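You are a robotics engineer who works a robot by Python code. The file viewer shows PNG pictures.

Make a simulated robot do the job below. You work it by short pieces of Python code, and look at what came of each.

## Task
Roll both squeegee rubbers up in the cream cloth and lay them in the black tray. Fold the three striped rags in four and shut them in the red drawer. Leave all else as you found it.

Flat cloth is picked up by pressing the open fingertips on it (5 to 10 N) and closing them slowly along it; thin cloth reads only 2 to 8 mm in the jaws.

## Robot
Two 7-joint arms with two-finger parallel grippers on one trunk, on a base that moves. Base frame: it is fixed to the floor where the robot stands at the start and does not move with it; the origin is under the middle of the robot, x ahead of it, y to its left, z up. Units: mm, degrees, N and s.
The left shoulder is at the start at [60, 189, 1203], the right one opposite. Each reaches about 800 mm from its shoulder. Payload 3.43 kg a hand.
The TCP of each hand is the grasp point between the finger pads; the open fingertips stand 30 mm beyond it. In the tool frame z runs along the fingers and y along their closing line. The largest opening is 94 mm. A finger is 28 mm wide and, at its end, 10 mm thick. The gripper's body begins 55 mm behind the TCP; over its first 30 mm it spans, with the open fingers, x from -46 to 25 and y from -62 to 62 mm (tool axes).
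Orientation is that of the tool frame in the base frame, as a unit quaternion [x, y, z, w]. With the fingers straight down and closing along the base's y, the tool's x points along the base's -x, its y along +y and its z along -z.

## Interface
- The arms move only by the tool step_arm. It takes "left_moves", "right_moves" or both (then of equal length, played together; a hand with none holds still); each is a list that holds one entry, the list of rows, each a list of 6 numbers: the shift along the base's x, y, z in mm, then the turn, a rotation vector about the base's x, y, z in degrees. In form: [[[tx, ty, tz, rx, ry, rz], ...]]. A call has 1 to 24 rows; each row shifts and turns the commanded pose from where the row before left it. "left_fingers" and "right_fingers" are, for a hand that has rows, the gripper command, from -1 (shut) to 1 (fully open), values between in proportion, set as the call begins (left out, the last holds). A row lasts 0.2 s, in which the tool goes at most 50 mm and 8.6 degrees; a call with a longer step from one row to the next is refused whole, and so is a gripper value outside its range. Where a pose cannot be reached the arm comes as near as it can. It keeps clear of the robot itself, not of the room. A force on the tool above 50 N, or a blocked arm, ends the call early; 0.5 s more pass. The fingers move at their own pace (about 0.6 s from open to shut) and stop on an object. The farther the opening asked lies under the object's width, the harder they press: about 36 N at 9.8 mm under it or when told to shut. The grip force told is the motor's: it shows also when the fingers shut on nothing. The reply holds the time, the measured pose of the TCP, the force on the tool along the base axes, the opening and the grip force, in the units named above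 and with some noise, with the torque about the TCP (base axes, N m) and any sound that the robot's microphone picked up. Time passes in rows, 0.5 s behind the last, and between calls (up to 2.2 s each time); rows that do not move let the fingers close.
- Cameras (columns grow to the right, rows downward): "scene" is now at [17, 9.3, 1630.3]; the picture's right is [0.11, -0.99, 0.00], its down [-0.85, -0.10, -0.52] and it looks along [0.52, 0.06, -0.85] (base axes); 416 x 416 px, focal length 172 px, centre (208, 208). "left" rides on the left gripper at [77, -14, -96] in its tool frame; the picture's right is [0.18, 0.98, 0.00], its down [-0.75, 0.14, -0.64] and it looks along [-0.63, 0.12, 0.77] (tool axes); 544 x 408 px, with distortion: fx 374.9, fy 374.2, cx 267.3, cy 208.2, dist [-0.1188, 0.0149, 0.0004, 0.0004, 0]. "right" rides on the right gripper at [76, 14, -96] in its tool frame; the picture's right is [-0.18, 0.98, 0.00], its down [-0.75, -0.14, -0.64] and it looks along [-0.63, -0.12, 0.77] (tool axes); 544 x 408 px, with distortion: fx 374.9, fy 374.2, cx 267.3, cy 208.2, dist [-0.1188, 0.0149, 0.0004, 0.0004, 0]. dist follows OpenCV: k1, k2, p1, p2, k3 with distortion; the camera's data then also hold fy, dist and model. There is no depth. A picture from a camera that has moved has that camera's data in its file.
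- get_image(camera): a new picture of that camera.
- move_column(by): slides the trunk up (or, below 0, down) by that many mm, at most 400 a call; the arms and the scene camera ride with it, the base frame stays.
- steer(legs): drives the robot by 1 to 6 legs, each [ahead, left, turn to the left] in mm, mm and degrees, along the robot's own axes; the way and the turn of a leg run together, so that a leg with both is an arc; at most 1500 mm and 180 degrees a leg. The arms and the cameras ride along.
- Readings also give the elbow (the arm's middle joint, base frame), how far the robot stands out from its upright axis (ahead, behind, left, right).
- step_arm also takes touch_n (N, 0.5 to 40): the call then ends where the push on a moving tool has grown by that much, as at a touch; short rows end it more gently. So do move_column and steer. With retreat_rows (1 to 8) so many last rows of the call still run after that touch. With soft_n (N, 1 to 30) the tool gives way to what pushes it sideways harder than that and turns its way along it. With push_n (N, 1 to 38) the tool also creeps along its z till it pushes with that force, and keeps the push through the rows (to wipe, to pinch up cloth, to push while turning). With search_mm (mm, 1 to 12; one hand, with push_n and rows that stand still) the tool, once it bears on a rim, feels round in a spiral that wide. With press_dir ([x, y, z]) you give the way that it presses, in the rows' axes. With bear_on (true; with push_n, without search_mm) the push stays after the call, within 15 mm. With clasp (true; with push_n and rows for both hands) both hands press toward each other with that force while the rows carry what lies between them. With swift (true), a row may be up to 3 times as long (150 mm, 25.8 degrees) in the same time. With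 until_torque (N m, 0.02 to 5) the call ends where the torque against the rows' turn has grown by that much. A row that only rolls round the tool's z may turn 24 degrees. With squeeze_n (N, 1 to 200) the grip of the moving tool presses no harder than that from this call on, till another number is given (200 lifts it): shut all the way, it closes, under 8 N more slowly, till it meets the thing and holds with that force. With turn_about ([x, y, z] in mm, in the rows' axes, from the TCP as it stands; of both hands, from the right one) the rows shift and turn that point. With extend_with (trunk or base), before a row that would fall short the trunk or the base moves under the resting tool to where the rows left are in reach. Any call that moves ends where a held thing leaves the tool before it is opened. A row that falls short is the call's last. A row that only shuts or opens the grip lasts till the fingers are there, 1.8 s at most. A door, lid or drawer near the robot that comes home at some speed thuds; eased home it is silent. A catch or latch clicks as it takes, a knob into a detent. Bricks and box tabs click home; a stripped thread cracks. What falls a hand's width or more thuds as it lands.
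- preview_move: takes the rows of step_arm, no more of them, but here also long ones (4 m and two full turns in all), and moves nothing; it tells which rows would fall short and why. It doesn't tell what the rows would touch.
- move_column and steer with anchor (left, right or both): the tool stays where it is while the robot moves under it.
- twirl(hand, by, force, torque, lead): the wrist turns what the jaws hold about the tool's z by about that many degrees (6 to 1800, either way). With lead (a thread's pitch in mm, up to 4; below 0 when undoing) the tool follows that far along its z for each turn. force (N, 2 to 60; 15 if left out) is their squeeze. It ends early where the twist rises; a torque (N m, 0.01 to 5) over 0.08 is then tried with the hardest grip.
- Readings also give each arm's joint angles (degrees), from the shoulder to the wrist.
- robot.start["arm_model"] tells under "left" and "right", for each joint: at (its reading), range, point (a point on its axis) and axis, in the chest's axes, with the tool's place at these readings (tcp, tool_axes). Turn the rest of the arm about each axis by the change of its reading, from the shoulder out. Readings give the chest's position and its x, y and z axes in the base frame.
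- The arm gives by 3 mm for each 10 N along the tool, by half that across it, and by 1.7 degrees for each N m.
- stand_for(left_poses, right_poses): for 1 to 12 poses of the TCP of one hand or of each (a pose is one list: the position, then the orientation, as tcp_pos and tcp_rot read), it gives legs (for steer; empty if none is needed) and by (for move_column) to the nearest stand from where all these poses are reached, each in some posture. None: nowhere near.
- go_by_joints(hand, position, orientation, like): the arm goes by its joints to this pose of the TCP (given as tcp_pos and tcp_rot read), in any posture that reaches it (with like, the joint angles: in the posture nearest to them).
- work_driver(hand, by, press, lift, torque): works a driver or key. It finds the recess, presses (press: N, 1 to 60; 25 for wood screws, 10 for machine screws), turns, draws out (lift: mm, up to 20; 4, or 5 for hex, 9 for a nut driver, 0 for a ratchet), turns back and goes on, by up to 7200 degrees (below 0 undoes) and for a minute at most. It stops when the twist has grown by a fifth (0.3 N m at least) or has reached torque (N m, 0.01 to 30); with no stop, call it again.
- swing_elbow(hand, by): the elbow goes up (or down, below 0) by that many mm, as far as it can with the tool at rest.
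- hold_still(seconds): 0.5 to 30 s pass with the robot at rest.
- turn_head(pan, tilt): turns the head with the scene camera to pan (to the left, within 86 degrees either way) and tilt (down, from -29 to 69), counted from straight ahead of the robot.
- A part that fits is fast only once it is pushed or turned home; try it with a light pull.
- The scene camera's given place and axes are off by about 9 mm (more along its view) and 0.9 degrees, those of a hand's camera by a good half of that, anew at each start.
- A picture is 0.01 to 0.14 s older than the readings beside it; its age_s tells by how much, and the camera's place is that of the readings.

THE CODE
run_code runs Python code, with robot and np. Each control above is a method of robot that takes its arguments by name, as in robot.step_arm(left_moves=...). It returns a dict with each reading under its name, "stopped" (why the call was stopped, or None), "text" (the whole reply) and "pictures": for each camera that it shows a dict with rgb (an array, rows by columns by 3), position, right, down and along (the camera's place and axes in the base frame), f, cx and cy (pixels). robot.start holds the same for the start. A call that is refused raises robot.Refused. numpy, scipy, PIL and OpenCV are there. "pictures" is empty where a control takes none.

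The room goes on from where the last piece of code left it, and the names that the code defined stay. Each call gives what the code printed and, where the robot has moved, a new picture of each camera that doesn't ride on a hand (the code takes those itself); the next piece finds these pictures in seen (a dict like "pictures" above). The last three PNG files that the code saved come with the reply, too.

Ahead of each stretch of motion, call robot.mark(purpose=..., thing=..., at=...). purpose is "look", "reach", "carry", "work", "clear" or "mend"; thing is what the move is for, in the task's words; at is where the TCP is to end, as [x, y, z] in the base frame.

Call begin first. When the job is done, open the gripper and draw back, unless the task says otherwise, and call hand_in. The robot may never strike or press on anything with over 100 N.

Request:
begin()

```text
The code runs in /workdir/runs/start0.
t: 0.0
left_tcp_pos: [377.9, 236.1, 1020.0]
left_tcp_rot: [-0.003, 1.0, 0.0, 0.001]
left_force: [0.0, 0.0, 0.0]
left_moment: [0.0, 0.0, 0.0]
left_width: 94.1
left_grip_force: 0.1
left_joint angles: [8.4, 17.0, 22.0, 115.9, 0.0, 24.9, -8.0]
left_elbow: [231.9, 214.1, 1456.0]
right_tcp_pos: [339.3, -77.8, 951.4]
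right_tcp_rot: [0.001, 1.0, -0.002, -0.004]
right_force: [0.0, 0.0, 0.0]
right_moment: [0.0, 0.0, 0.0]
right_width: 94.1
right_grip_force: 0.0
right_joint angles: [-21.7, 24.2, 29.0, 115.3, -0.2, 11.9, 21.9]
right_elbow: [258.0, -109.9, 1416.0]
trunk travel left (down, up): [-775.0, 215.0]
robot x, y, heading: [-5.6, -2.0, 0.1]
stands out: [430.0, 230.0, 300.0, 270.0]
chest position: [1.8, 0.3, 1202.9]
chest axes: [[1.0, 0.0, -0.0014], [0.0, 1.0, -0.0005], [0.0014, 0.0005, 1.0]]
head pan, tilt: [6.5, 58.4]
at 0 s; pictures: scene
```

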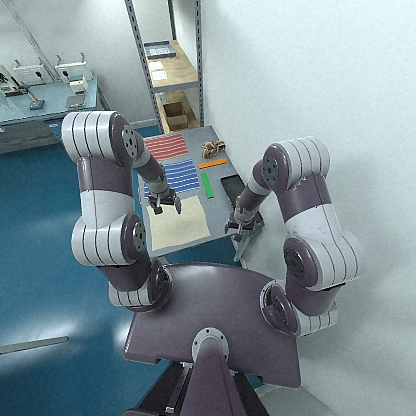

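```python
import numpy as np, cv2
from PIL import Image
print(robot.start.keys())
print(robot.start['arm_model'])
def save(p,name,s=1,crop=None):
    im=Image.fromarray(p['rgb'])
    if crop: im=im.crop(crop)
    if s!=1: im=im.resize((int(im.width*s),int(im.height*s)),Image.LANCZOS)
    im.save(name)
r=robot.get_image(camera='scene'); print(r.keys()); print(r['text'])
S=r['pictures']['scene']
print({k:v for k,v in S.items() if k!='rgb'})
save(S,'s.png',6,(120,100,290,280))
L=robot.get_image(camera='left')['pictures']['left']; R=robot.get_image(camera='right')['pictures']['right']
print({k:v for k,v in L.items() if k!='rgb'})
print({k:v for k,v in R.items() if k!='rgb'})
save(L,'l.png',2); save(R,'r.png',2)
```

```text
dict_keys(['stopped', 'text', 't', 'left_tcp_pos', 'left_tcp_rot', 'left_force', 'left_moment', 'left_width', 'left_grip_force', 'left_joint angles', 'left_elbow', 'right_tcp_pos', 'right_tcp_rot', 'right_force', 'right_moment', 'right_width', 'right_grip_force', 'right_joint angles', 'right_elbow', 'trunk travel left (down, up)', 'robot x, y, heading', 'stands out', 'chest position', 'chest axes', 'head pan, tilt', 'pictures', 'arm_model'])
{'left': {'at': [8.4, 17.05, 22.0, 115.94, -0.01, 24.88, -7.97], 'range': [[-129.0, 129.0], [-18.0, 155.0], [-26.0, 95.0], [2.0, 147.0], [-164.0, 164.0], [-115.0, 55.0], [-172.0, 172.0]], 'point': [[58.5, 188.3, -99.4], [58.3, 188.2, 0.6], [104.1, 194.9, 152.4], [229.6, 213.4, 254.1], [297.0, 223.4, 190.4], [374.1, 234.8, 23.8], [374.4, 234.9, -46.2]], 'axis': [[-0.0014, -0.0005, 1.0], [-0.1461, 0.9893, 0.0003], [-0.1461, 0.9893, 0.0003], [-0.1461, 0.9893, 0.0003], [-0.4196, -0.0622, 0.9056], [-0.1459, 0.9893, 0.0004], [-0.0037, -0.0009, 1.0]], 'slides': [False, False, False, False, False, False, False], 'tcp': [374.9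, 235.0, -181.2], 'tool_axes': [[-1.0, -0.0074, -0.0038], [-0.0074, 1.0, 0.0009], [0.0037, 0.0009, -1.0]]}, 'right': {'at': [-21.66, 24.16, 29.0, 115.35, -0.16, 11.86, 21.94], 'range': [[-129.0, 129.0], [-18.0, 155.0], [-26.0, 95.0], [2.0, 147.0], [-164.0, 164.0], [-115.0, 55.0], [-172.0, 172.0]], 'point': [[58.5, -189.4, -99.6], [58.3, -189.5, 0.4], [118.5, -165.5, 145.3], [255.8, -111.0, 213.0], [303.5, -92.0, 135.2], [337.8, -78.4, -45.0], [337.5, -78.6, -115.0]], 'axis': [[0.0014, 0.0005, -1.0], [-0.3692, 0.9294, 0.0], [-0.3692, 0.9294, 0.0], [-0.3692, 0.9294, 0.0], [0.1865, 0.0741, -0.9797], [-0.3716, 0.9284, -0.0006], [-0.0043, -0.0024, -1.0]], 'slides': [False, False, False, False, False, False, False], 'tcp': [337.0, -78.9, -250.0], 'tool_axes': [[-1.0, 0.0022, 0.0043], [0.0022, 1.0, -0.0024], [-0.0043, -0.0024, -1.0]]}}
dict_keys(['stopped', 'text', 'taken', 'pictures'])
taken
{'position': array([  17. ,    9.3, 1630.3]), 'right': array([ 1.129e-01, -9.936e-01,  4.000e-04]), 'down': array([-0.8467, -0.0964, -0.5233]), 'along': array([ 0.52  ,  0.0588, -0.8522]), 'f': 172.0, 'cx': 208.0, 'cy': 208.0, 'age_s': 0.019}
{'position': array([ 300.7,  220.2, 1116.8]), 'right': array([-1.911e-01,  9.816e-01, -1.000e-04]), 'down': array([0.7529, 0.1466, 0.6416]), 'along': array([ 0.6298,  0.1226, -0.767 ]), 'f': 374.9, 'cx': 267.3, 'cy': 208.2, 'fy': 374.2, 'dist': array([-0.1188,  0.0149,  0.0004,  0.0004,  0.    ]), 'model': 'radial', 'age_s': 0.014}
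{'position': array([ 264.1,  -64. , 1048.1]), 'right': array([ 0.1866,  0.9824, -0.0049]), 'down': array([ 0.7586, -0.141 ,  0.6361]), 'along': array([ 0.6242, -0.1223, -0.7716]), 'f': 374.9, 'cx': 267.3, 'cy': 208.2, 'fy': 374.2, 'dist': array([-0.1188,  0.0149,  0.0004,  0.0004,  0.    ]), 'model': 'radial', 'age_s': 0.034}
at 0 s; pictures: s.png, l.png, r.png
```

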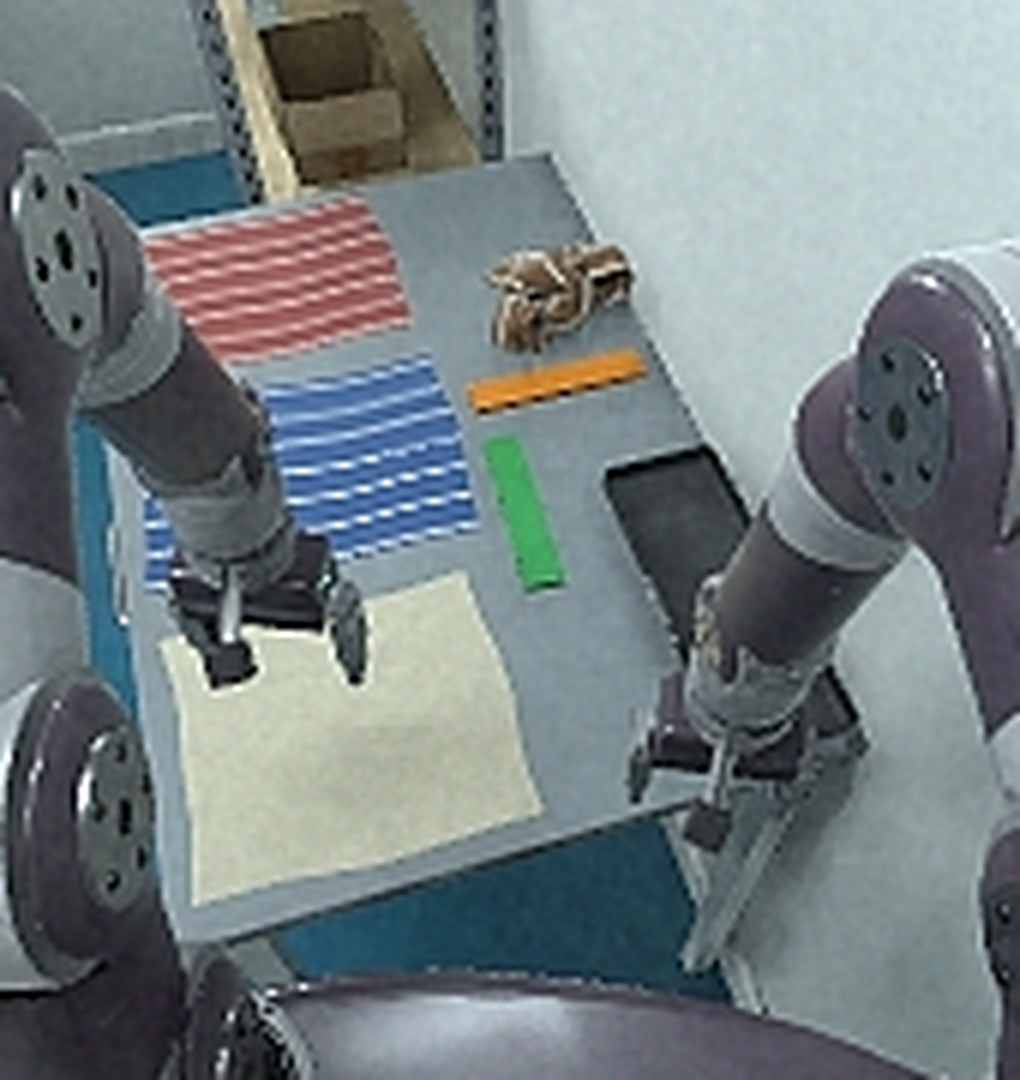

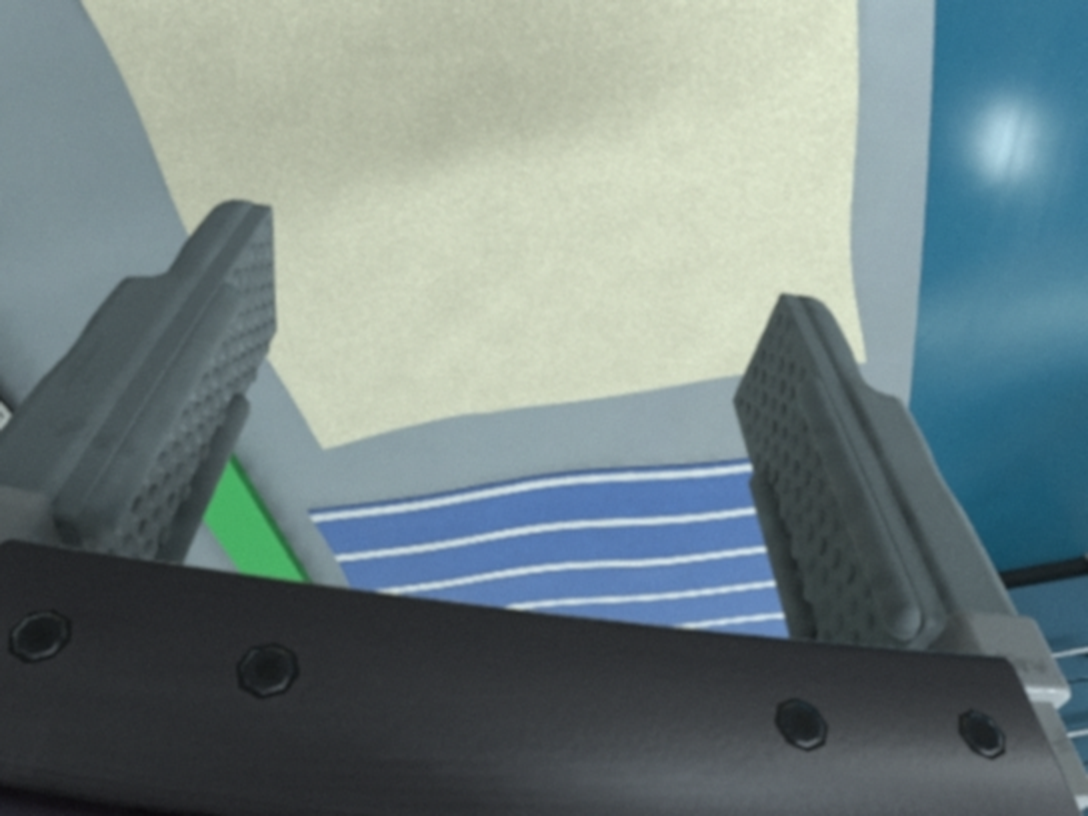

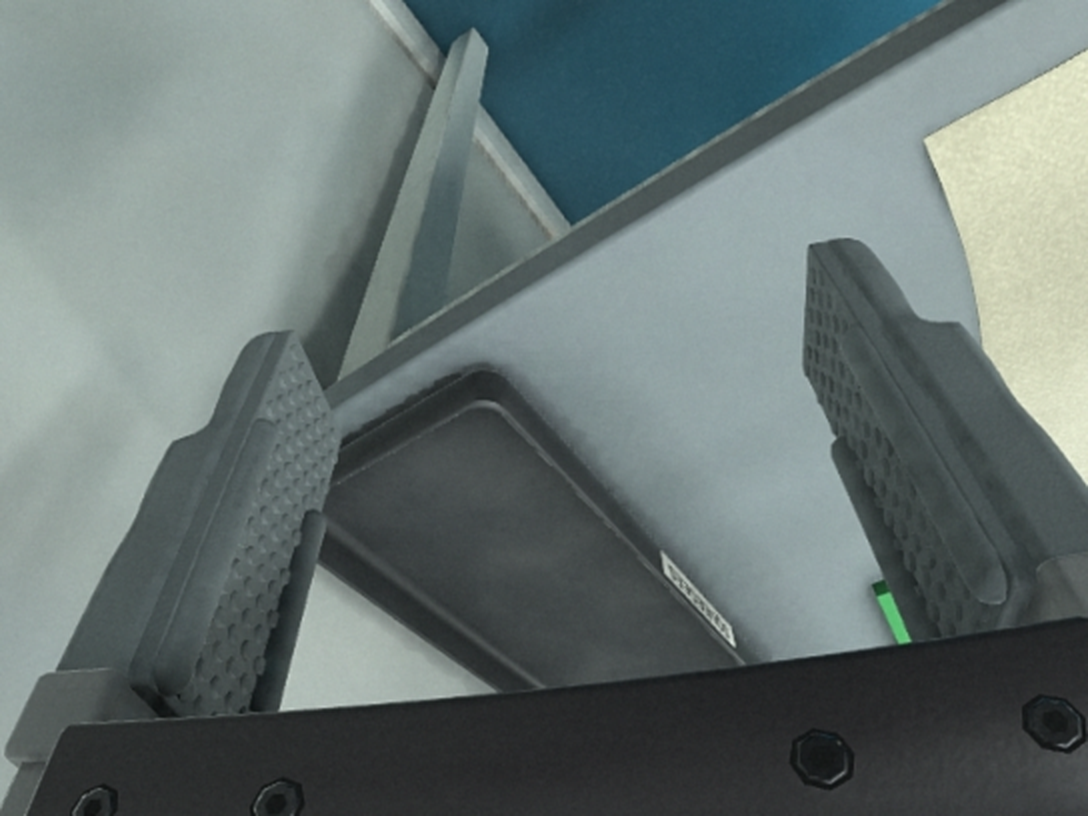

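```python
def avg(cam,n=6):
    ps=[robot.get_image(camera=cam)['pictures'][cam] for i in range(n)]
    p=dict(ps[-1]); p['rgb']=np.clip(np.mean([q['rgb'].astype(float) for q in ps],0),0,255).astype(np.uint8); return p
def ray(p,u,v):
    f=p['f']; fy=p.get('fy',f)
    if 'dist' in p and p['dist'] is not None:
        K=np.array([[f,0,p['cx']],[0,fy,p['cy']],[0,0,1.]])
        x,y=cv2.undistortPoints(np.array([[[u,v]]],float),K,np.array(p['dist'],float))[0,0]
    else: x,y=(u-p['cx'])/f,(v-p['cy'])/fy
    d=x*np.array(p['right'])+y*np.array(p['down'])+np.array(p['along'])
    return np.array(p['position'],float),d/np.linalg.norm(d)
def onz(p,u,v,z):
    o,d=ray(p,u,v); return o+d*(z-o[2])/d[2]
def proj(p,X):
    X=np.atleast_2d(np.array(X,float))-np.array(p['position'])
    c=np.stack([X@np.array(p['right']),X@np.array(p['down']),X@np.array(p['along'])],1)
    x,y=c[:,0]/c[:,2],c[:,1]/c[:,2]
    if 'dist' in p and p['dist'] is not None:
        k1,k2,p1,p2,k3=p['dist']; r2=x*x+y*y; s=1+k1*r2+k2*r2*r2+k3*r2**3
        x,y=x*s+2*p1*x*y+p2*(r2+2*x*x), y*s+p1*(r2+2*y*y)+2*p2*x*y
    return np.stack([x*p['f']+p['cx'],y*p.get('fy',p['f'])+p['cy']],1)
def tri(*obs):
    A=np.zeros((3,3));b=np.zeros(3);rs=[]
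    for p,u,v in obs:
        o,d=ray(p,u,v);M=np.eye(3)-np.outer(d,d);A+=M;b+=M@o;rs.append((o,M))
    X=np.linalg.solve(A,b); return X,[round(float(np.linalg.norm(M@(X-o))),1) for o,M in rs]
np.set_printoptions(precision=1,suppress=True)
S=avg('scene',10); S0=S; L0=L; R0=R
save(S,'s_full.png',3)
save(S,'s.png',6,(120,100,290,280))
c=lambda u,v:(120+u/6-.5,100+v/6-.5)
print(tri((S,*c(466,572)),(L,325/2,448/2)))
print(tri((S,*c(161,640)),(L,865/2,362/2)))
print(tri((S,*c(543,810)),(R,924/2,139/2)))
print(tri((S,*c(480,527)),(L,309/2,511/2)))
```

```text
(array([635.9, 148.5, 765.8]), [3.7, 3.7])
(array([431.7, 365.5, 904.5]), [3.5, 3.5])
(array([355.2,  37.2, 827.2]), [1.6, 1.6])
(array([686.3, 140.5, 776.9]), [3.0, 3.0])
at 0 s; pictures: s_full.png, s.png
```

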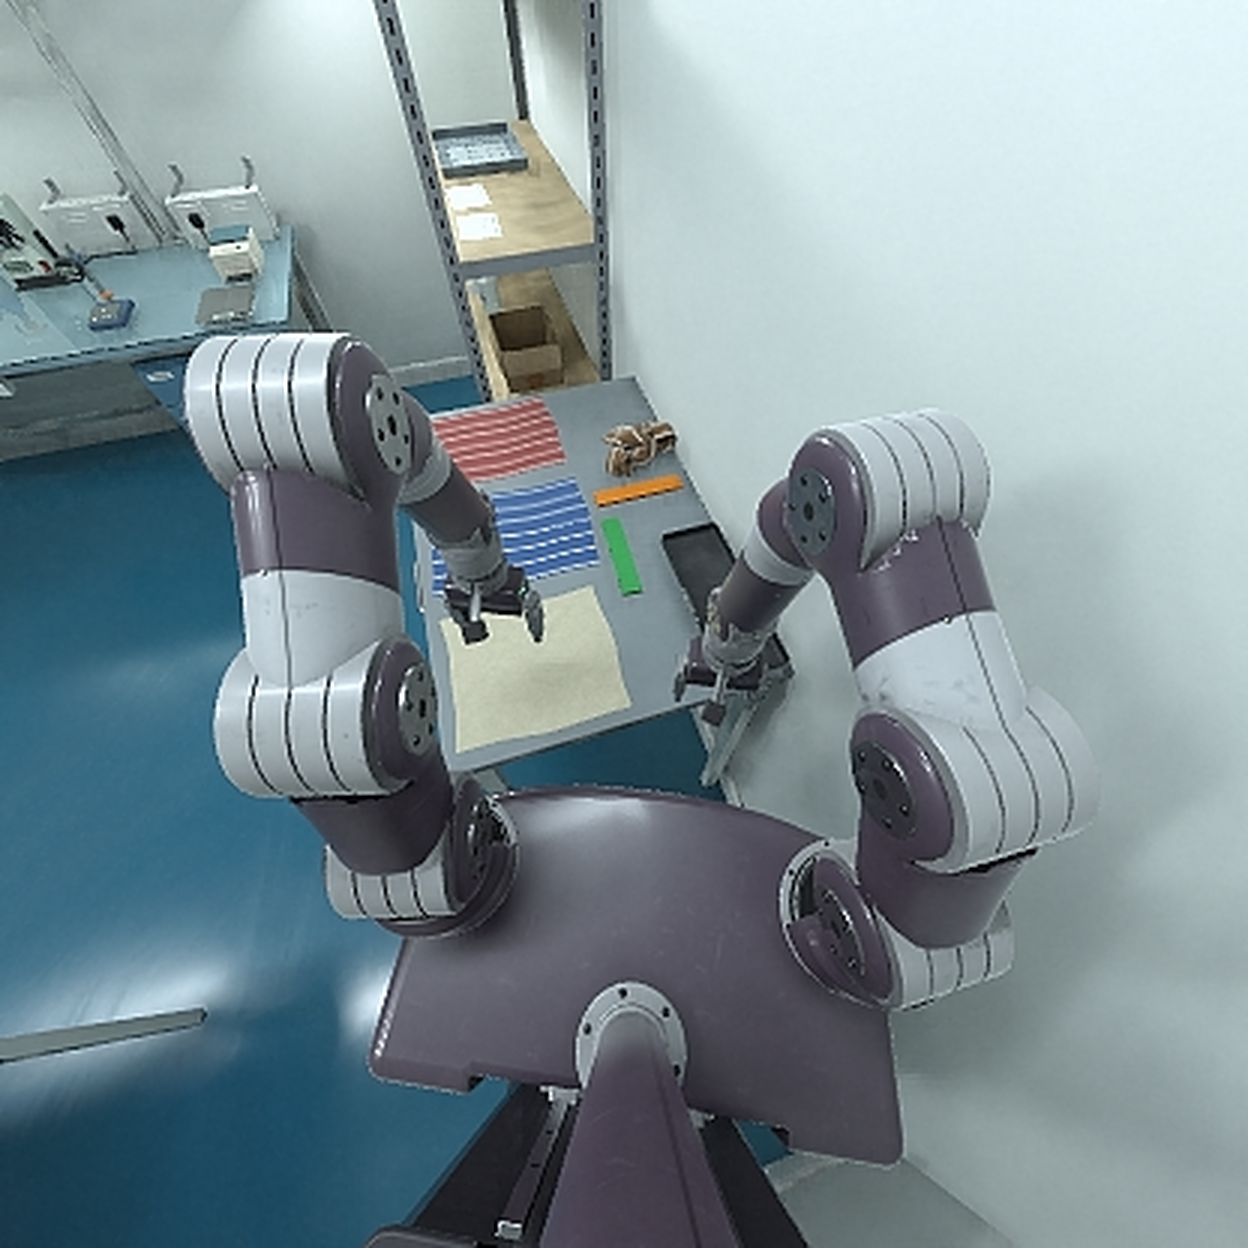

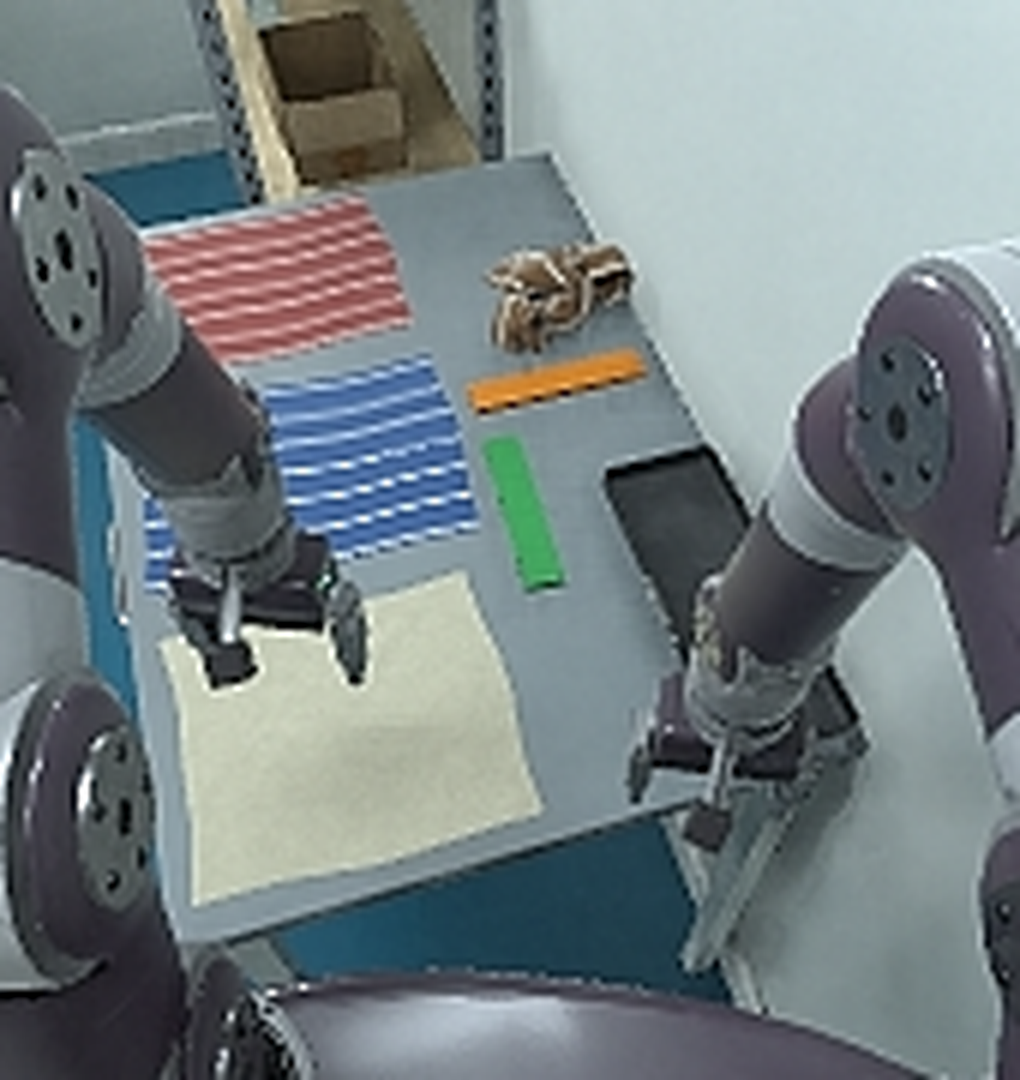

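```python
def ortho(p,z,xr,yr,s=1.0,grid=50,ang=0,org=(0,0)):
    # picture: up = +x', left = +y'
    xs=np.arange(xr[1],xr[0],-1/s); ys=np.arange(yr[1],yr[0],-1/s)
    Yg,Xg=np.meshgrid(ys,xs); ca,sa=np.cos(np.radians(ang)),np.sin(np.radians(ang))
    P=np.stack([org[0]+ca*Xg.ravel()-sa*Yg.ravel(),org[1]+sa*Xg.ravel()+ca*Yg.ravel(),np.full(Xg.size,z)],1)
    uv=proj(p,P).astype(np.float32)
    D=P-np.array(p['position']); dz=D@np.array(p['along'])
    bad=(dz<=0)|((np.linalg.norm(D,axis=1)/np.maximum(dz,1e-6))>(1.6 if 'dist' in p else 5)); uv[bad]=-10
    im=cv2.remap(p['rgb'],uv[:,0].reshape(Xg.shape),uv[:,1].reshape(Xg.shape),cv2.INTER_CUBIC)
    im=np.ascontiguousarray(im)
    if grid:
        ov=im.copy()
        for x in range(int(np.ceil(xr[0]/grid))*grid,int(xr[1])+1,grid):
            r=int(round((xr[1]-x)*s)); cv2.line(ov,(0,r),(im.shape[1],r),(255,255,0),1)
        for y in range(int(np.ceil(yr[0]/grid))*grid,int(yr[1])+1,grid):
            c_=int(round((yr[1]-y)*s)); cv2.line(ov,(c_,0),(c_,im.shape[0]),(255,255,0),1)
        im=cv2.addWeighted(ov,0.3,im,0.7,0)
        for x in range(int(np.ceil(xr[0]/grid))*grid,int(xr[1])+1,grid):
            r=int(round((xr[1]-x)*s)); cv2.putText(im,str(x),(2,r-2),0,0.4,(255,0,255),1)
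        for y in range(int(np.ceil(yr[0]/grid))*grid,int(yr[1])+1,grid):
            c_=int(round((yr[1]-y)*s)); cv2.putText(im,str(y),(c_+2,12),0,0.4,(255,0,255),1)
    return im
def sv(im,n): Image.fromarray(im).save(n)
for z in (800,820,840,860):
    print(z,'cream far right',onz(S,*c(466,572),z),onz(L,325/2,448/2,z),'far left',onz(S,*c(161,640),z),onz(L,865/2,362/2,z),'near right',onz(S,*c(543,810),z),onz(R,924/2,139/2,z))
z=830
sv(ortho(S,z,(200,1400),(-400,600),1),'o1.png')
sv(np.hstack([ortho(L,z,(200,800),(-300,500),1),ortho(R,z,(200,800),(-300,500),1)]),'o2.png')
```

```text
800 cream far right [607.6 140.9 800. ] [607.3 156.7 800. ] far left [496.  417.3 800. ] [490.2 435.9 800. ] near right [364.9  38.1 800. ] [368.4  50.  800. ]
820 cream far right [593.4 137.8 820. ] [587.9 160.7 820. ] far left [484.5 407.4 820. ] [478.2 422.2 820. ] near right [356.5  37.4 820. ] [360.   40.8 820. ]
840 cream far right [579.2 134.6 840. ] [568.6 164.7 840. ] far left [473.  397.6 840. ] [466.3 408.6 840. ] near right [348.1  36.7 840. ] [351.6  31.6 840. ]
860 cream far right [564.9 131.4 860. ] [549.2 168.7 860. ] far left [461.4 387.8 860. ] [454.3 395.  860. ] near right [339.8  36.1 860. ] [343.2  22.4 860. ]
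at 0 s; pictures: o1.png, o2.png
```

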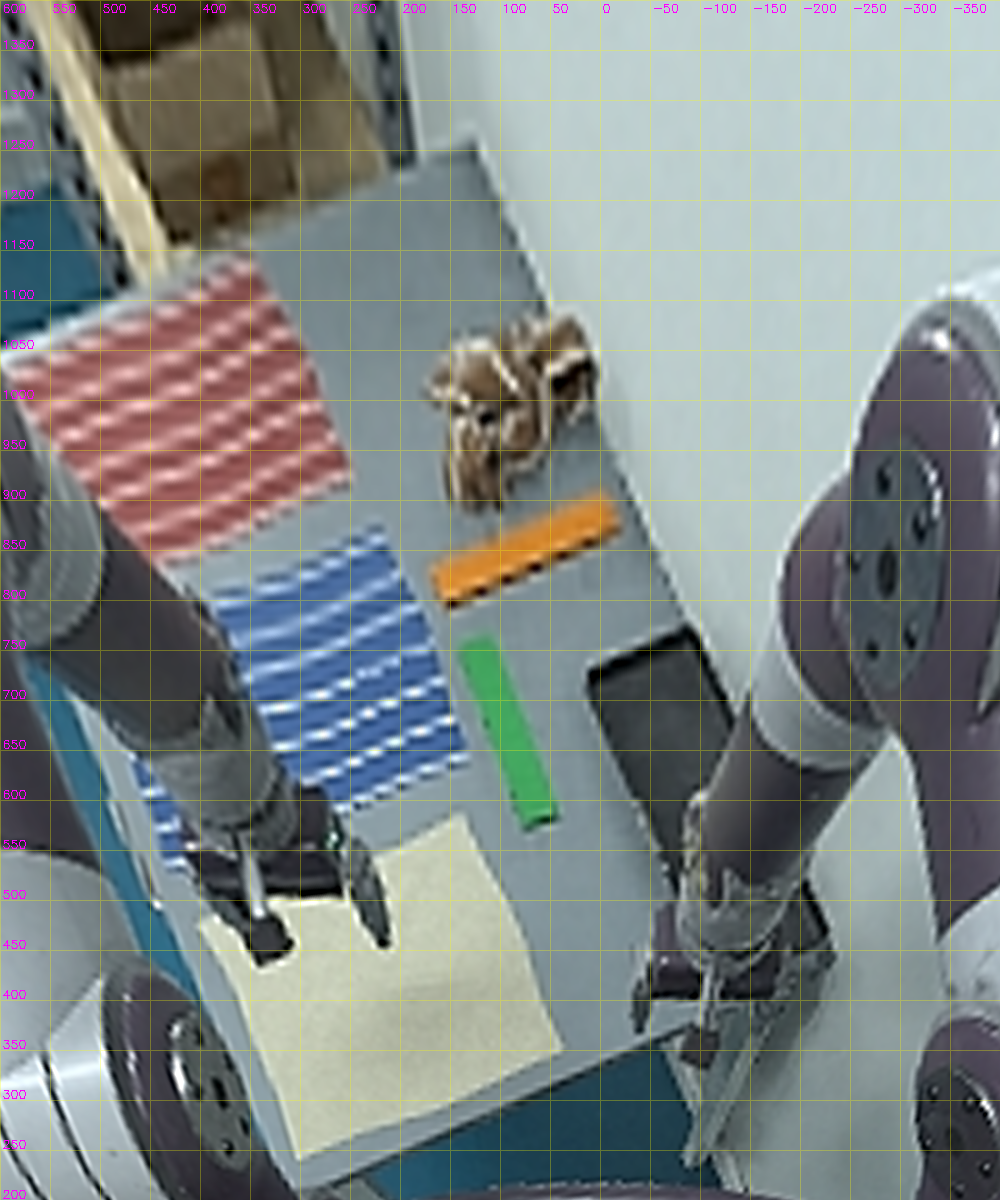

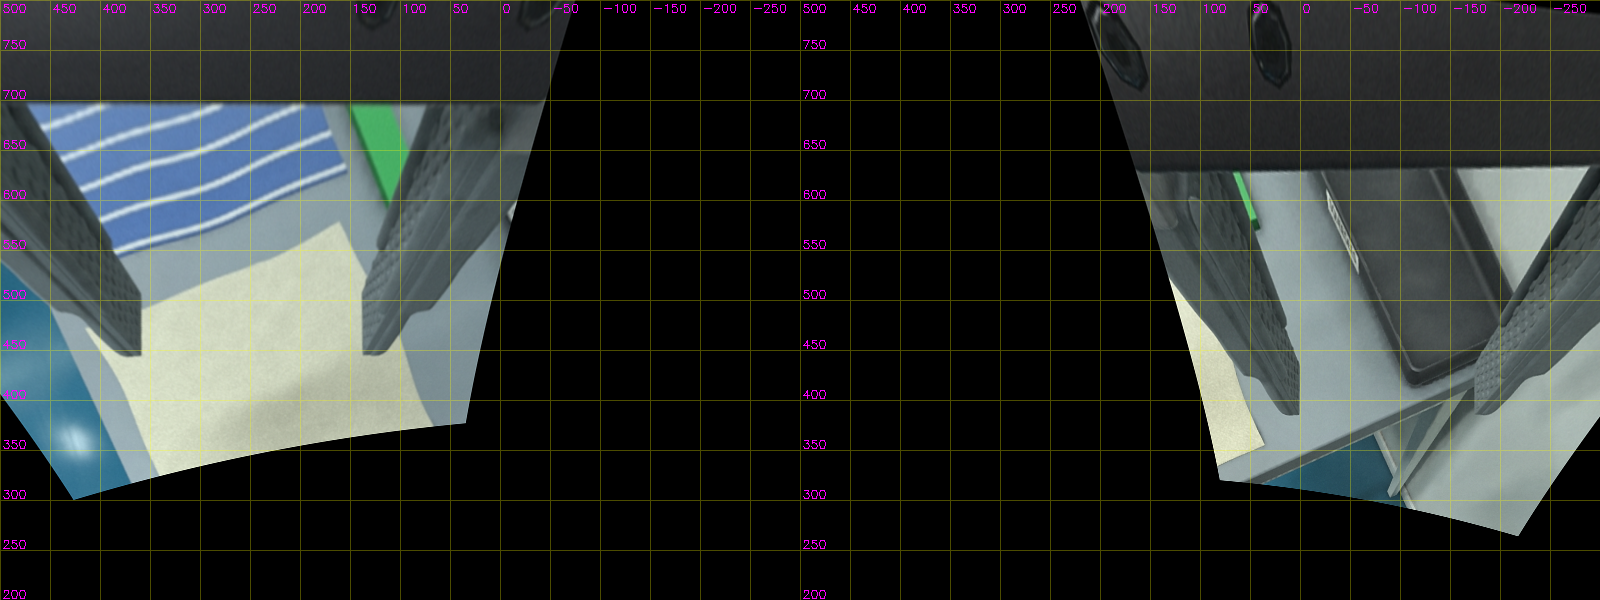

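```python
robot.mark(purpose='look',thing='red drawer',at=[378,236,1020])
r=robot.turn_head(pan=75,tilt=50); print(r['text'])
S1=avg('scene',6); save(S1,'s_full.png',3)
sv(ortho(S1,0,(-1500,2000),(-600,2600),0.3,250),'o1.png')
```

```text
t: 1.8
left_tcp_pos: [377.9, 236.5, 1020.1]
left_tcp_rot: [-0.003, 1.0, 0.0, 0.0]
left_force: [0.2, -0.1, -0.3]
left_moment: [0.02, 0.02, 0.0]
left_width: 94.1
left_grip_force: 0.0
left_joint angles: [8.5, 17.1, 22.0, 115.9, 0.0, 25.0, -8.1]
left_elbow: [231.9, 214.1, 1456.0]
right_tcp_pos: [339.3, -77.4, 951.7]
right_tcp_rot: [0.001, 1.0, -0.002, -0.005]
right_force: [-0.1, -0.1, -0.1]
right_moment: [0.01, -0.01, 0.0]
right_width: 94.1
right_grip_force: 0.0
right_joint angles: [-21.7, 24.2, 28.9, 115.3, -0.2, 12.0, 22.0]
right_elbow: [258.0, -109.9, 1416.0]
trunk travel left (down, up): [-775.0, 215.0]
robot x, y, heading: [-5.6, -2.0, 0.1]
stands out: [430.0, 230.0, 300.0, 270.0]
chest position: [1.8, 0.4, 1202.9]
chest axes: [[1.0, 0.0, -0.0014], [0.0, 1.0, -0.0005], [0.0014, 0.0005, 1.0]]
head pan, tilt: [75.0, 50.0]
at 2 s; pictures: scene, s_full.png, o1.png
```

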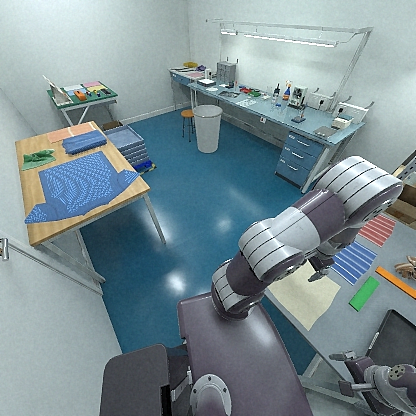

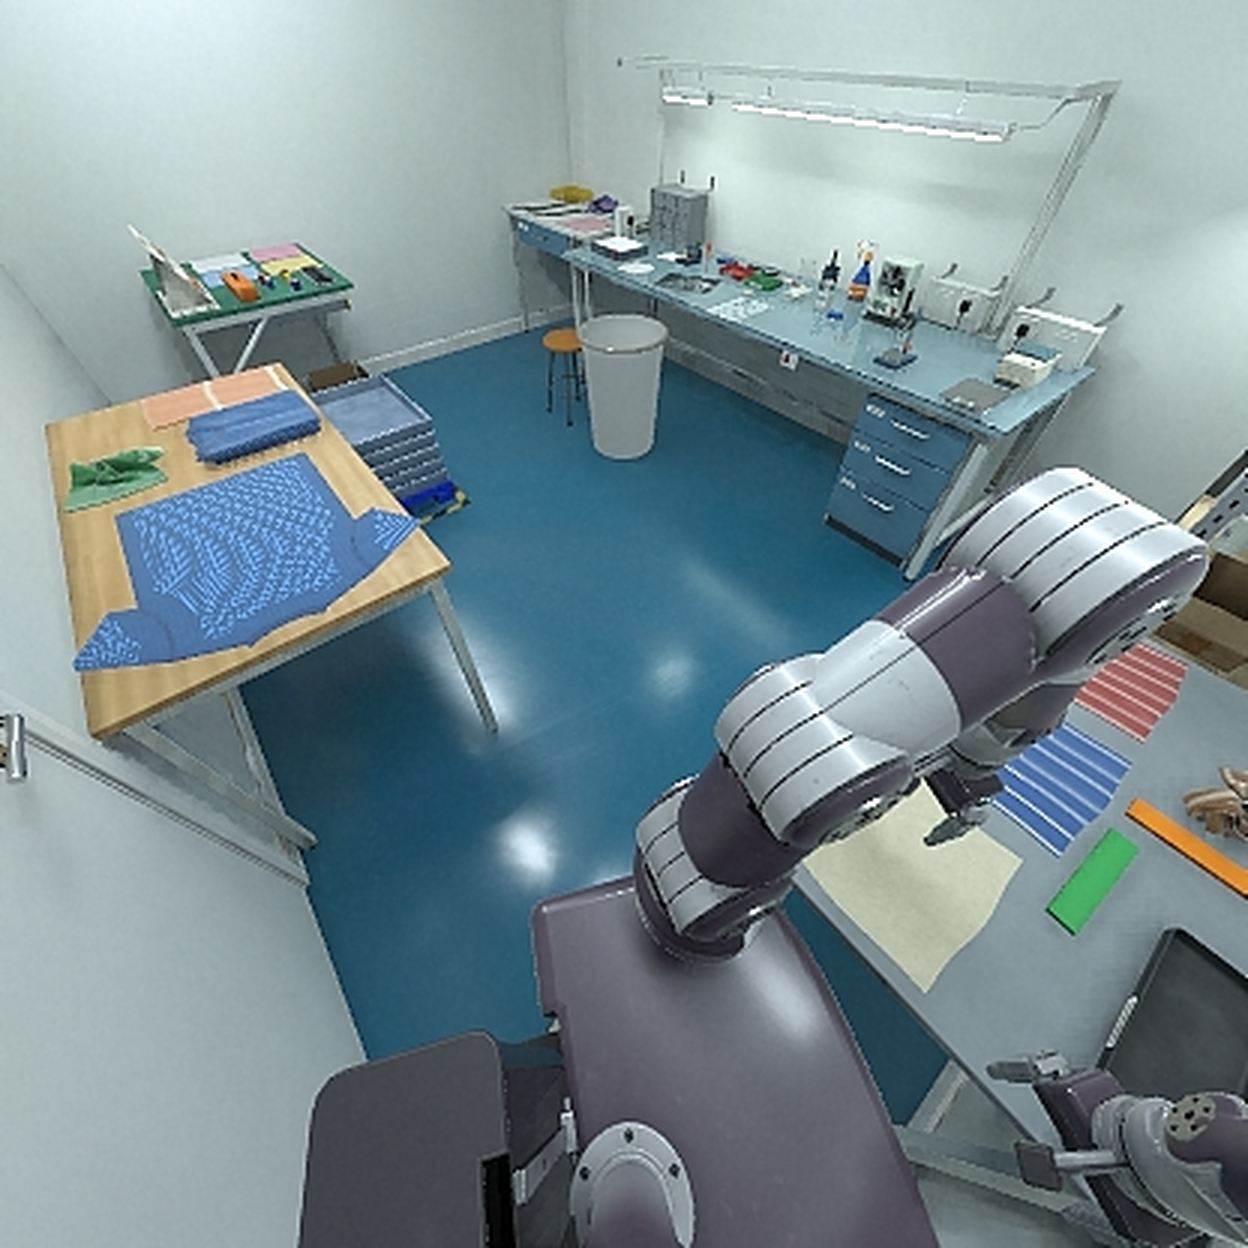

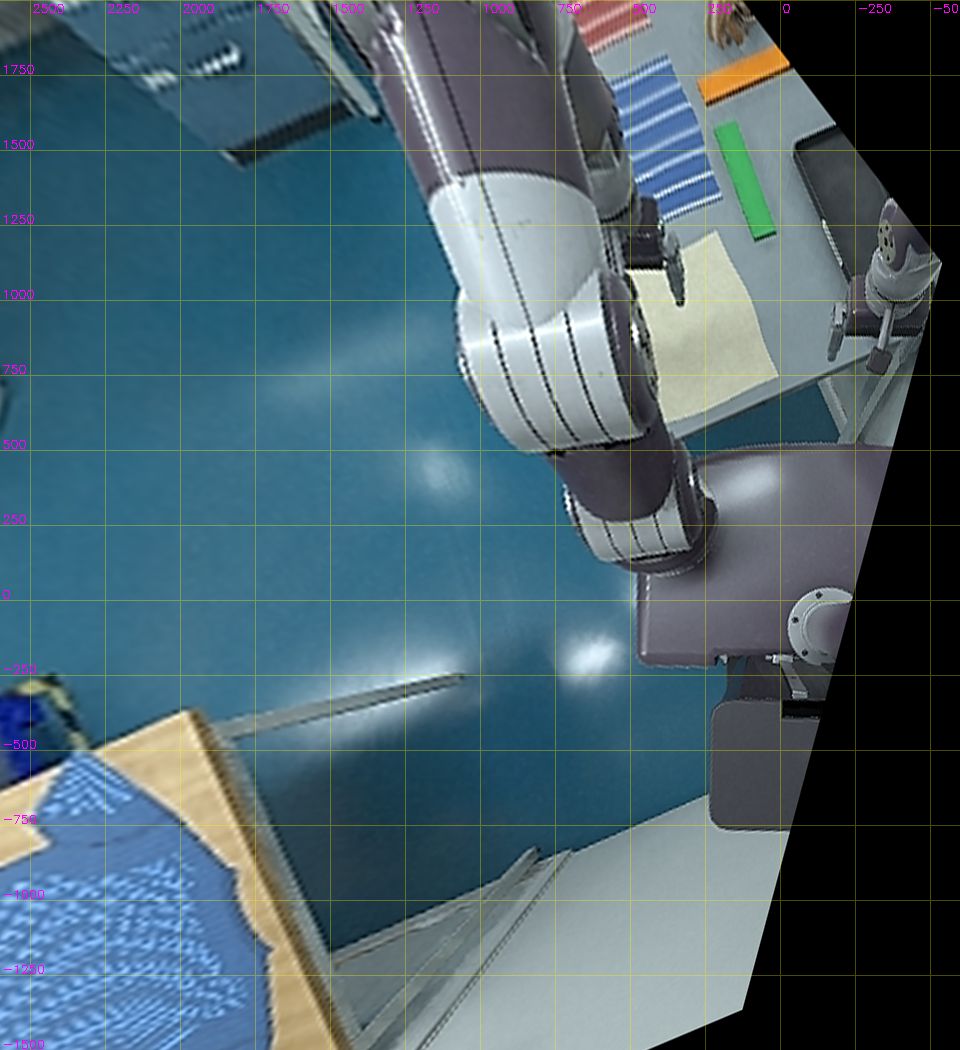

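```python
from scipy.spatial.transform import Rotation as Rot
from scipy.optimize import least_squares
AM=robot.start['arm_model']
def fk(h,q,full=False):
    m=AM[h]; Rm=np.eye(3); t=np.zeros(3); pts=[]
    for i in range(7):
        a=np.array(m['axis'][i]);a=a/np.linalg.norm(a); p=np.array(m['point'][i])
        pts.append(Rm@p+t)
        Ri=Rot.from_rotvec(a*np.radians(q[i]-m['at'][i])).as_matrix()
        t=Rm@(p-Ri@p)+t; Rm=Rm@Ri
    P=Rm@np.array(m['tcp'])+t; A=Rm@np.array(m['tool_axes']).T
    return (P,A,pts) if full else (P,A)
for h in ('left','right'):
    print(fk(h,r[h+'_joint angles'])[0]+r['chest position'],r[h+'_tcp_pos'])
def ik(h,P,A,q0=None):
    m=AM[h]; lo,hi=np.array(m['range']).T
    q0=np.clip(np.array(q0 if q0 is not None else m['at'],float),lo+1,hi-1)
    def f(q):
        p,a=fk(h,q); return np.r_[p-P,200*Rot.from_matrix(a@A.T).as_rotvec(),0.002*(q-q0)]
    s=least_squares(f,q0,bounds=(lo,hi)); return s.x,np.linalg.norm(s.fun[:6])
D=np.diag([-1.,1,-1])
for dz in (-345,-280,-200,-140):
    out=[]
    for x in (200,250,300,550,580,600,620,640,660):
        q,e=ik('right',np.array([x,-189,dz]),D); out.append((x,round(e)))
    print(dz,out)
z=825
e1=[onz(R0,340/2,380/2,z),onz(R0,945/2,0,z)]; print(e1)
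e1=[onz(R0,335/2,405/2,z),onz(R0,1005/2,0,z)]; d=e1[1]-e1[0]; print(e1,np.degrees(np.arctan2(d[1],d[0])))
e2=[onz(L0,935/2,0,z),onz(L0,909/2,400/2,z)]; d=e2[1]-e2[0]; print(e2,np.degrees(np.arctan2(d[1],d[0])))
for n,uv in dict(farR=(551,153),farL=(150,222),nearR=(868,745),nearL=(180,945)).items(): print(n,onz(S0,*c(*uv),z))
print('leg foot',onz(S0,*c(695,968),0),onz(R0,478/2,35/2,0))
```

```text
[ 376.3  235.9 1021.5] [377.9, 236.5, 1020.1]
[339.1 -78.2 953.2] [339.3, -77.4, 951.7]
-345 [(200, 0), (250, 0), (300, 0), (550, 0), (580, 0), (600, 0), (620, 0), (640, 10), (660, 22)]
-280 [(200, 0), (250, 0), (300, 0), (550, 0), (580, 0), (600, 0), (620, 1), (640, 11), (660, 21)]
-200 [(200, 0), (250, 0), (300, 0), (550, 0), (580, 0), (600, 3), (620, 11), (640, 20), (660, 29)]
-140 [(200, 5), (250, 0), (300, 0), (550, 0), (580, 8), (600, 15), (620, 23), (640, 31), (660, 39)]
[array([ 413.9, -167.7,  825. ]), array([317.5,  41. , 825. ])]
[array([ 424.9, -173.8,  825. ]), array([319.4,  58.8, 825. ])] 114.39916636188298
[array([317.4, 372.3, 825. ]), array([492.7, 453.3, 825. ])] 24.828208730484377
farR [1266.9  124.9  825. ]
farL [1070.3  600.1  825. ]
nearR [ 446.4 -236.3  825. ]
nearL [210.3 306.3 825. ]
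leg foot [ 464.2 -197.9    0. ] [ 462.7 -182.2    0. ]
at 2 s; pictures: none, as the robot has not moved
```

```python
TH=24.4
ca,sa=np.cos(np.radians(TH)),np.sin(np.radians(TH))
EA=np.array([ca,sa,0]);EB=np.array([-sa,ca,0]);EZ=np.array([0,0,1.])
ORG=np.array([201.,319.6,0])
RT=np.stack([EA,EB,EZ],1)
def W(a,b,z): return ORG+a*EA+b*EB+z*EZ
def T(X): return RT.T@(np.array(X,float)-ORG)
ST={'r':r}
def cur(h):
    r=ST['r']; return np.array(r[h+'_tcp_pos'],float),Rot.from_quat(r[h+'_tcp_rot'])
CMD={h:cur(h) for h in ('left','right')}
def ori(yaw,tilt=0,tdir=0):
    """table frame: yaw 0 = tool x along -a; fingers lean by tilt toward table heading tdir"""
    R0_=Rot.from_euler('z',TH+yaw,degrees=True)*Rot.from_matrix(D)
    d=np.radians(TH+tdir); ax=np.array([np.sin(d),-np.cos(d),0])
    return Rot.from_rotvec(ax*np.radians(tilt))*R0_
def show(r,hs=('left','right')):
    print('t',r.get('t'),'stopped:',r['stopped'])
    for h in hs:
        p=np.array(r[h+'_tcp_pos']); print(' ',h,'T',T(p),'F',RT.T@np.array(r[h+'_force']),'w',r[h+'_width'],'g',r[h+'_grip_force'],'q',r[h+'_joint angles'])
    known=('t:','left_','right_','trunk','robot x','stands out','chest','head pan')
    for l in r['text'].split('\n'):
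        if not l.startswith(known): print('  >',l)
def rows_from(p0,R0_,poses):
    rows=[]
    for p,Rr in poses:
        rows.append([float(x) for x in np.r_[p-p0,np.degrees((Rr*R0_.inv()).as_rotvec())]]); p0,R0_=p,Rr
    return rows
robot.mark(purpose='look',thing='table legs and base, hand turned for the orange squeegee rubber',at=[339,-78,1010])
n=14
rr=robot.step_arm(right_moves=[[[0,0,60/n,0,0,(90+TH)/n]]*n]); ST['r']=rr; show(rr); print(rr['stands out'], rr['pictures'].keys())
R1=avg('right',3); save(R1,'r.png',2)
sv(ortho(R1,0,(-500,700),(-300,900),0.8,100),'o1.png')
```

```text
t 5.7 stopped: None
  left T [ 126.8 -148.8 1020.1] F [-0.1  0.   0.2] w 94.1 g 0.0 q [8.5, 17.1, 22.0, 115.9, 0.0, 25.0, -8.1]
  right T [ -39.1 -419.2 1012.3] F [-0.  -0.3  0.2] w 94.1 g 0.0 q [-21.8, 14.6, 24.7, 119.7, -0.9, 20.6, -91.5]
  > right joints allow a turn about the tool's z of: [260.0, -80.0]
[430.0, 230.0, 300.0, 270.0] dict_keys([])
at 6 s; pictures: scene, r.png, o1.png
```

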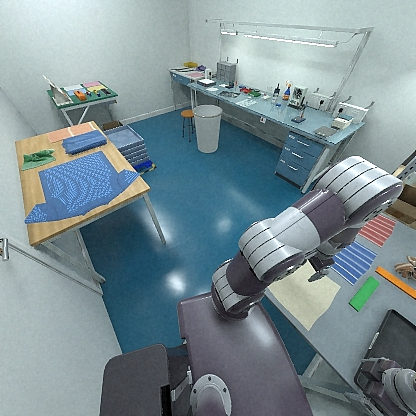

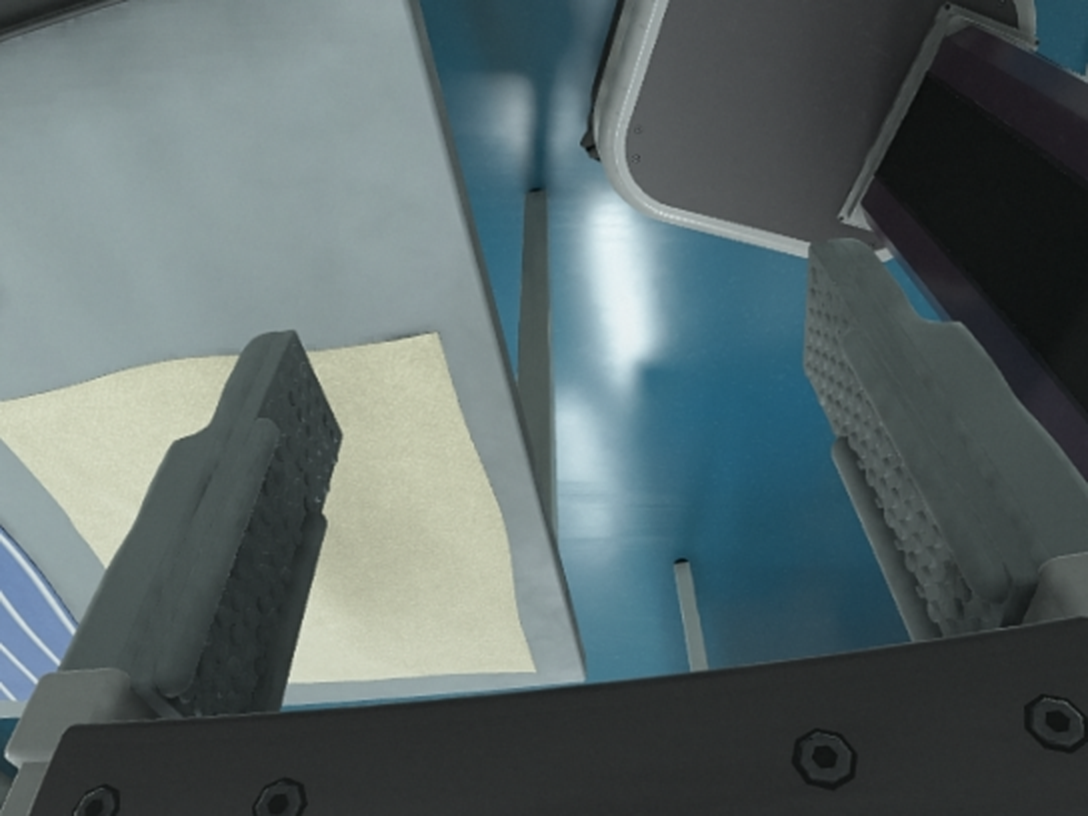

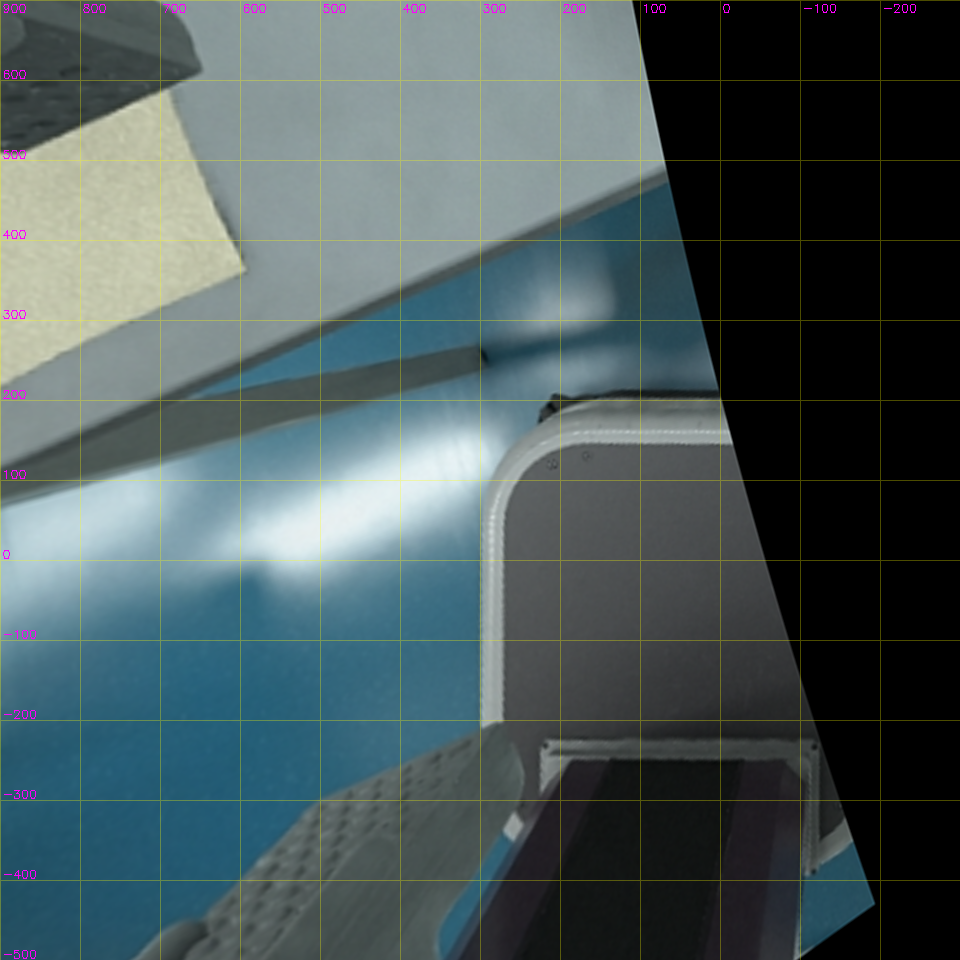

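```python
X,e=tri((R0,924/2,139/2),(R1,438/2,333/2)); print(X,e,T(X))
z=X[2]
print('cream near-left',T(onz(R1,535/2,672/2,z)),'table corner',T(onz(R1,585/2,680/2,z)),'edge',T(onz(R1,408/2,0,z)))
print('left leg foot',T(onz(R1,527/2,190/2,0)),T(onz(R1,545/2,190/2,0)))
print('right leg foot',[T(onz(R0,u/2,v/2,0)) for u,v in ((458,40),(473,28),(488,48))])
print('skirting',[T(onz(R0,u/2,v/2,0)) for u,v in ((402,0),(570,226))])
print('other table leg',T(onz(R1,682/2,561/2,0)))
```

```text
[357.3  37.7 825.4] [0.6, 0.6] [  25.9 -321.3  825.4]
cream near-left [ 35.2 -37.4 825.4] table corner [  2.3 -20.5 825.4] edge [  -0.4 -458.2  825.4]
left leg foot [ 51.5 -45.    0. ] [ 24.1 -39.8   0. ]
right leg foot [array([  20.8, -590.3,    0. ]), array([  20.3, -565. ,    0. ]), array([  51.9, -564.4,    0. ])]
skirting [array([ -60.9, -617.6,    0. ]), array([ 328.4, -618.7,    0. ])]
other table leg [-127.   894.7    0. ]
at 6 s; pictures: none, as the robot has not moved
```

```python
def base():
    x,y,h=ST['r']['robot x, y, heading']; return np.array([x,y,0.]),h
def leg_to(p0,h0,p1,h1):
    th=np.radians(h1-h0); d=Rot.from_euler('z',-(h0+(h1-h0)/2),degrees=True).apply(p1-p0)/np.sinc(th/2/np.pi)
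    return [float(d[0]),float(d[1]),float(h1-h0)]
def sync():
    for h in ('left','right'): CMD[h]=cur(h)
def drive(pts,**k):
    p,h=base(); legs=[]
    for a,b,hd in pts:
        p1=W(a,b,0); legs.append(leg_to(p,h,p1,TH+hd)); p,h=p1,TH+hd
    rr=robot.steer(legs=legs,**k); ST['r']=rr; sync(); show(rr); p,h=base(); print('base',T(p),h-TH); return rr
robot.mark(purpose='reach',thing='orange squeegee rubber',at=W(230,-385,1012).tolist())
ST['r']=robot.turn_head(pan=0,tilt=62)
drive([(-280,-305,0),(-125,-305,0)])
S=avg('scene',8); S2=S
Z=825
def om(p,z,ar,br,s=1,grid=50): return ortho(p,z,ar,br,s,grid,TH,ORG[:2])
sv(om(S,Z,(-50,950),(-700,50),1.2),'o1.png')
L=avg('left',3);R=avg('right',3); L2=L;R2=R
sv(np.hstack([L['rgb'],R['rgb']]),'lr.png')
sv(np.hstack([om(L,Z,(100,800),(-600,50),1.2),om(R,Z,(100,800),(-600,50),1.2)]),'o2.png')
```

```text
t 10.7 stopped: None
  left T [ 261.3  -70.5 1019.4] F [ 0.1  0.  -0.1] w 94.1 g 0.1 q [8.4, 17.2, 21.9, 115.8, 0.0, 25.1, -8.0]
  right T [ 221.9 -384.3 1011.7] F [-0.1  0.   0. ] w 94.1 g 0.0 q [-21.8, 14.9, 24.5, 119.3, -0.8, 21.3, -91.7]
base [-119.5 -308.4    0. ] 0.10000000000000142
at 11 s; pictures: scene, o1.png, lr.png, o2.png
```

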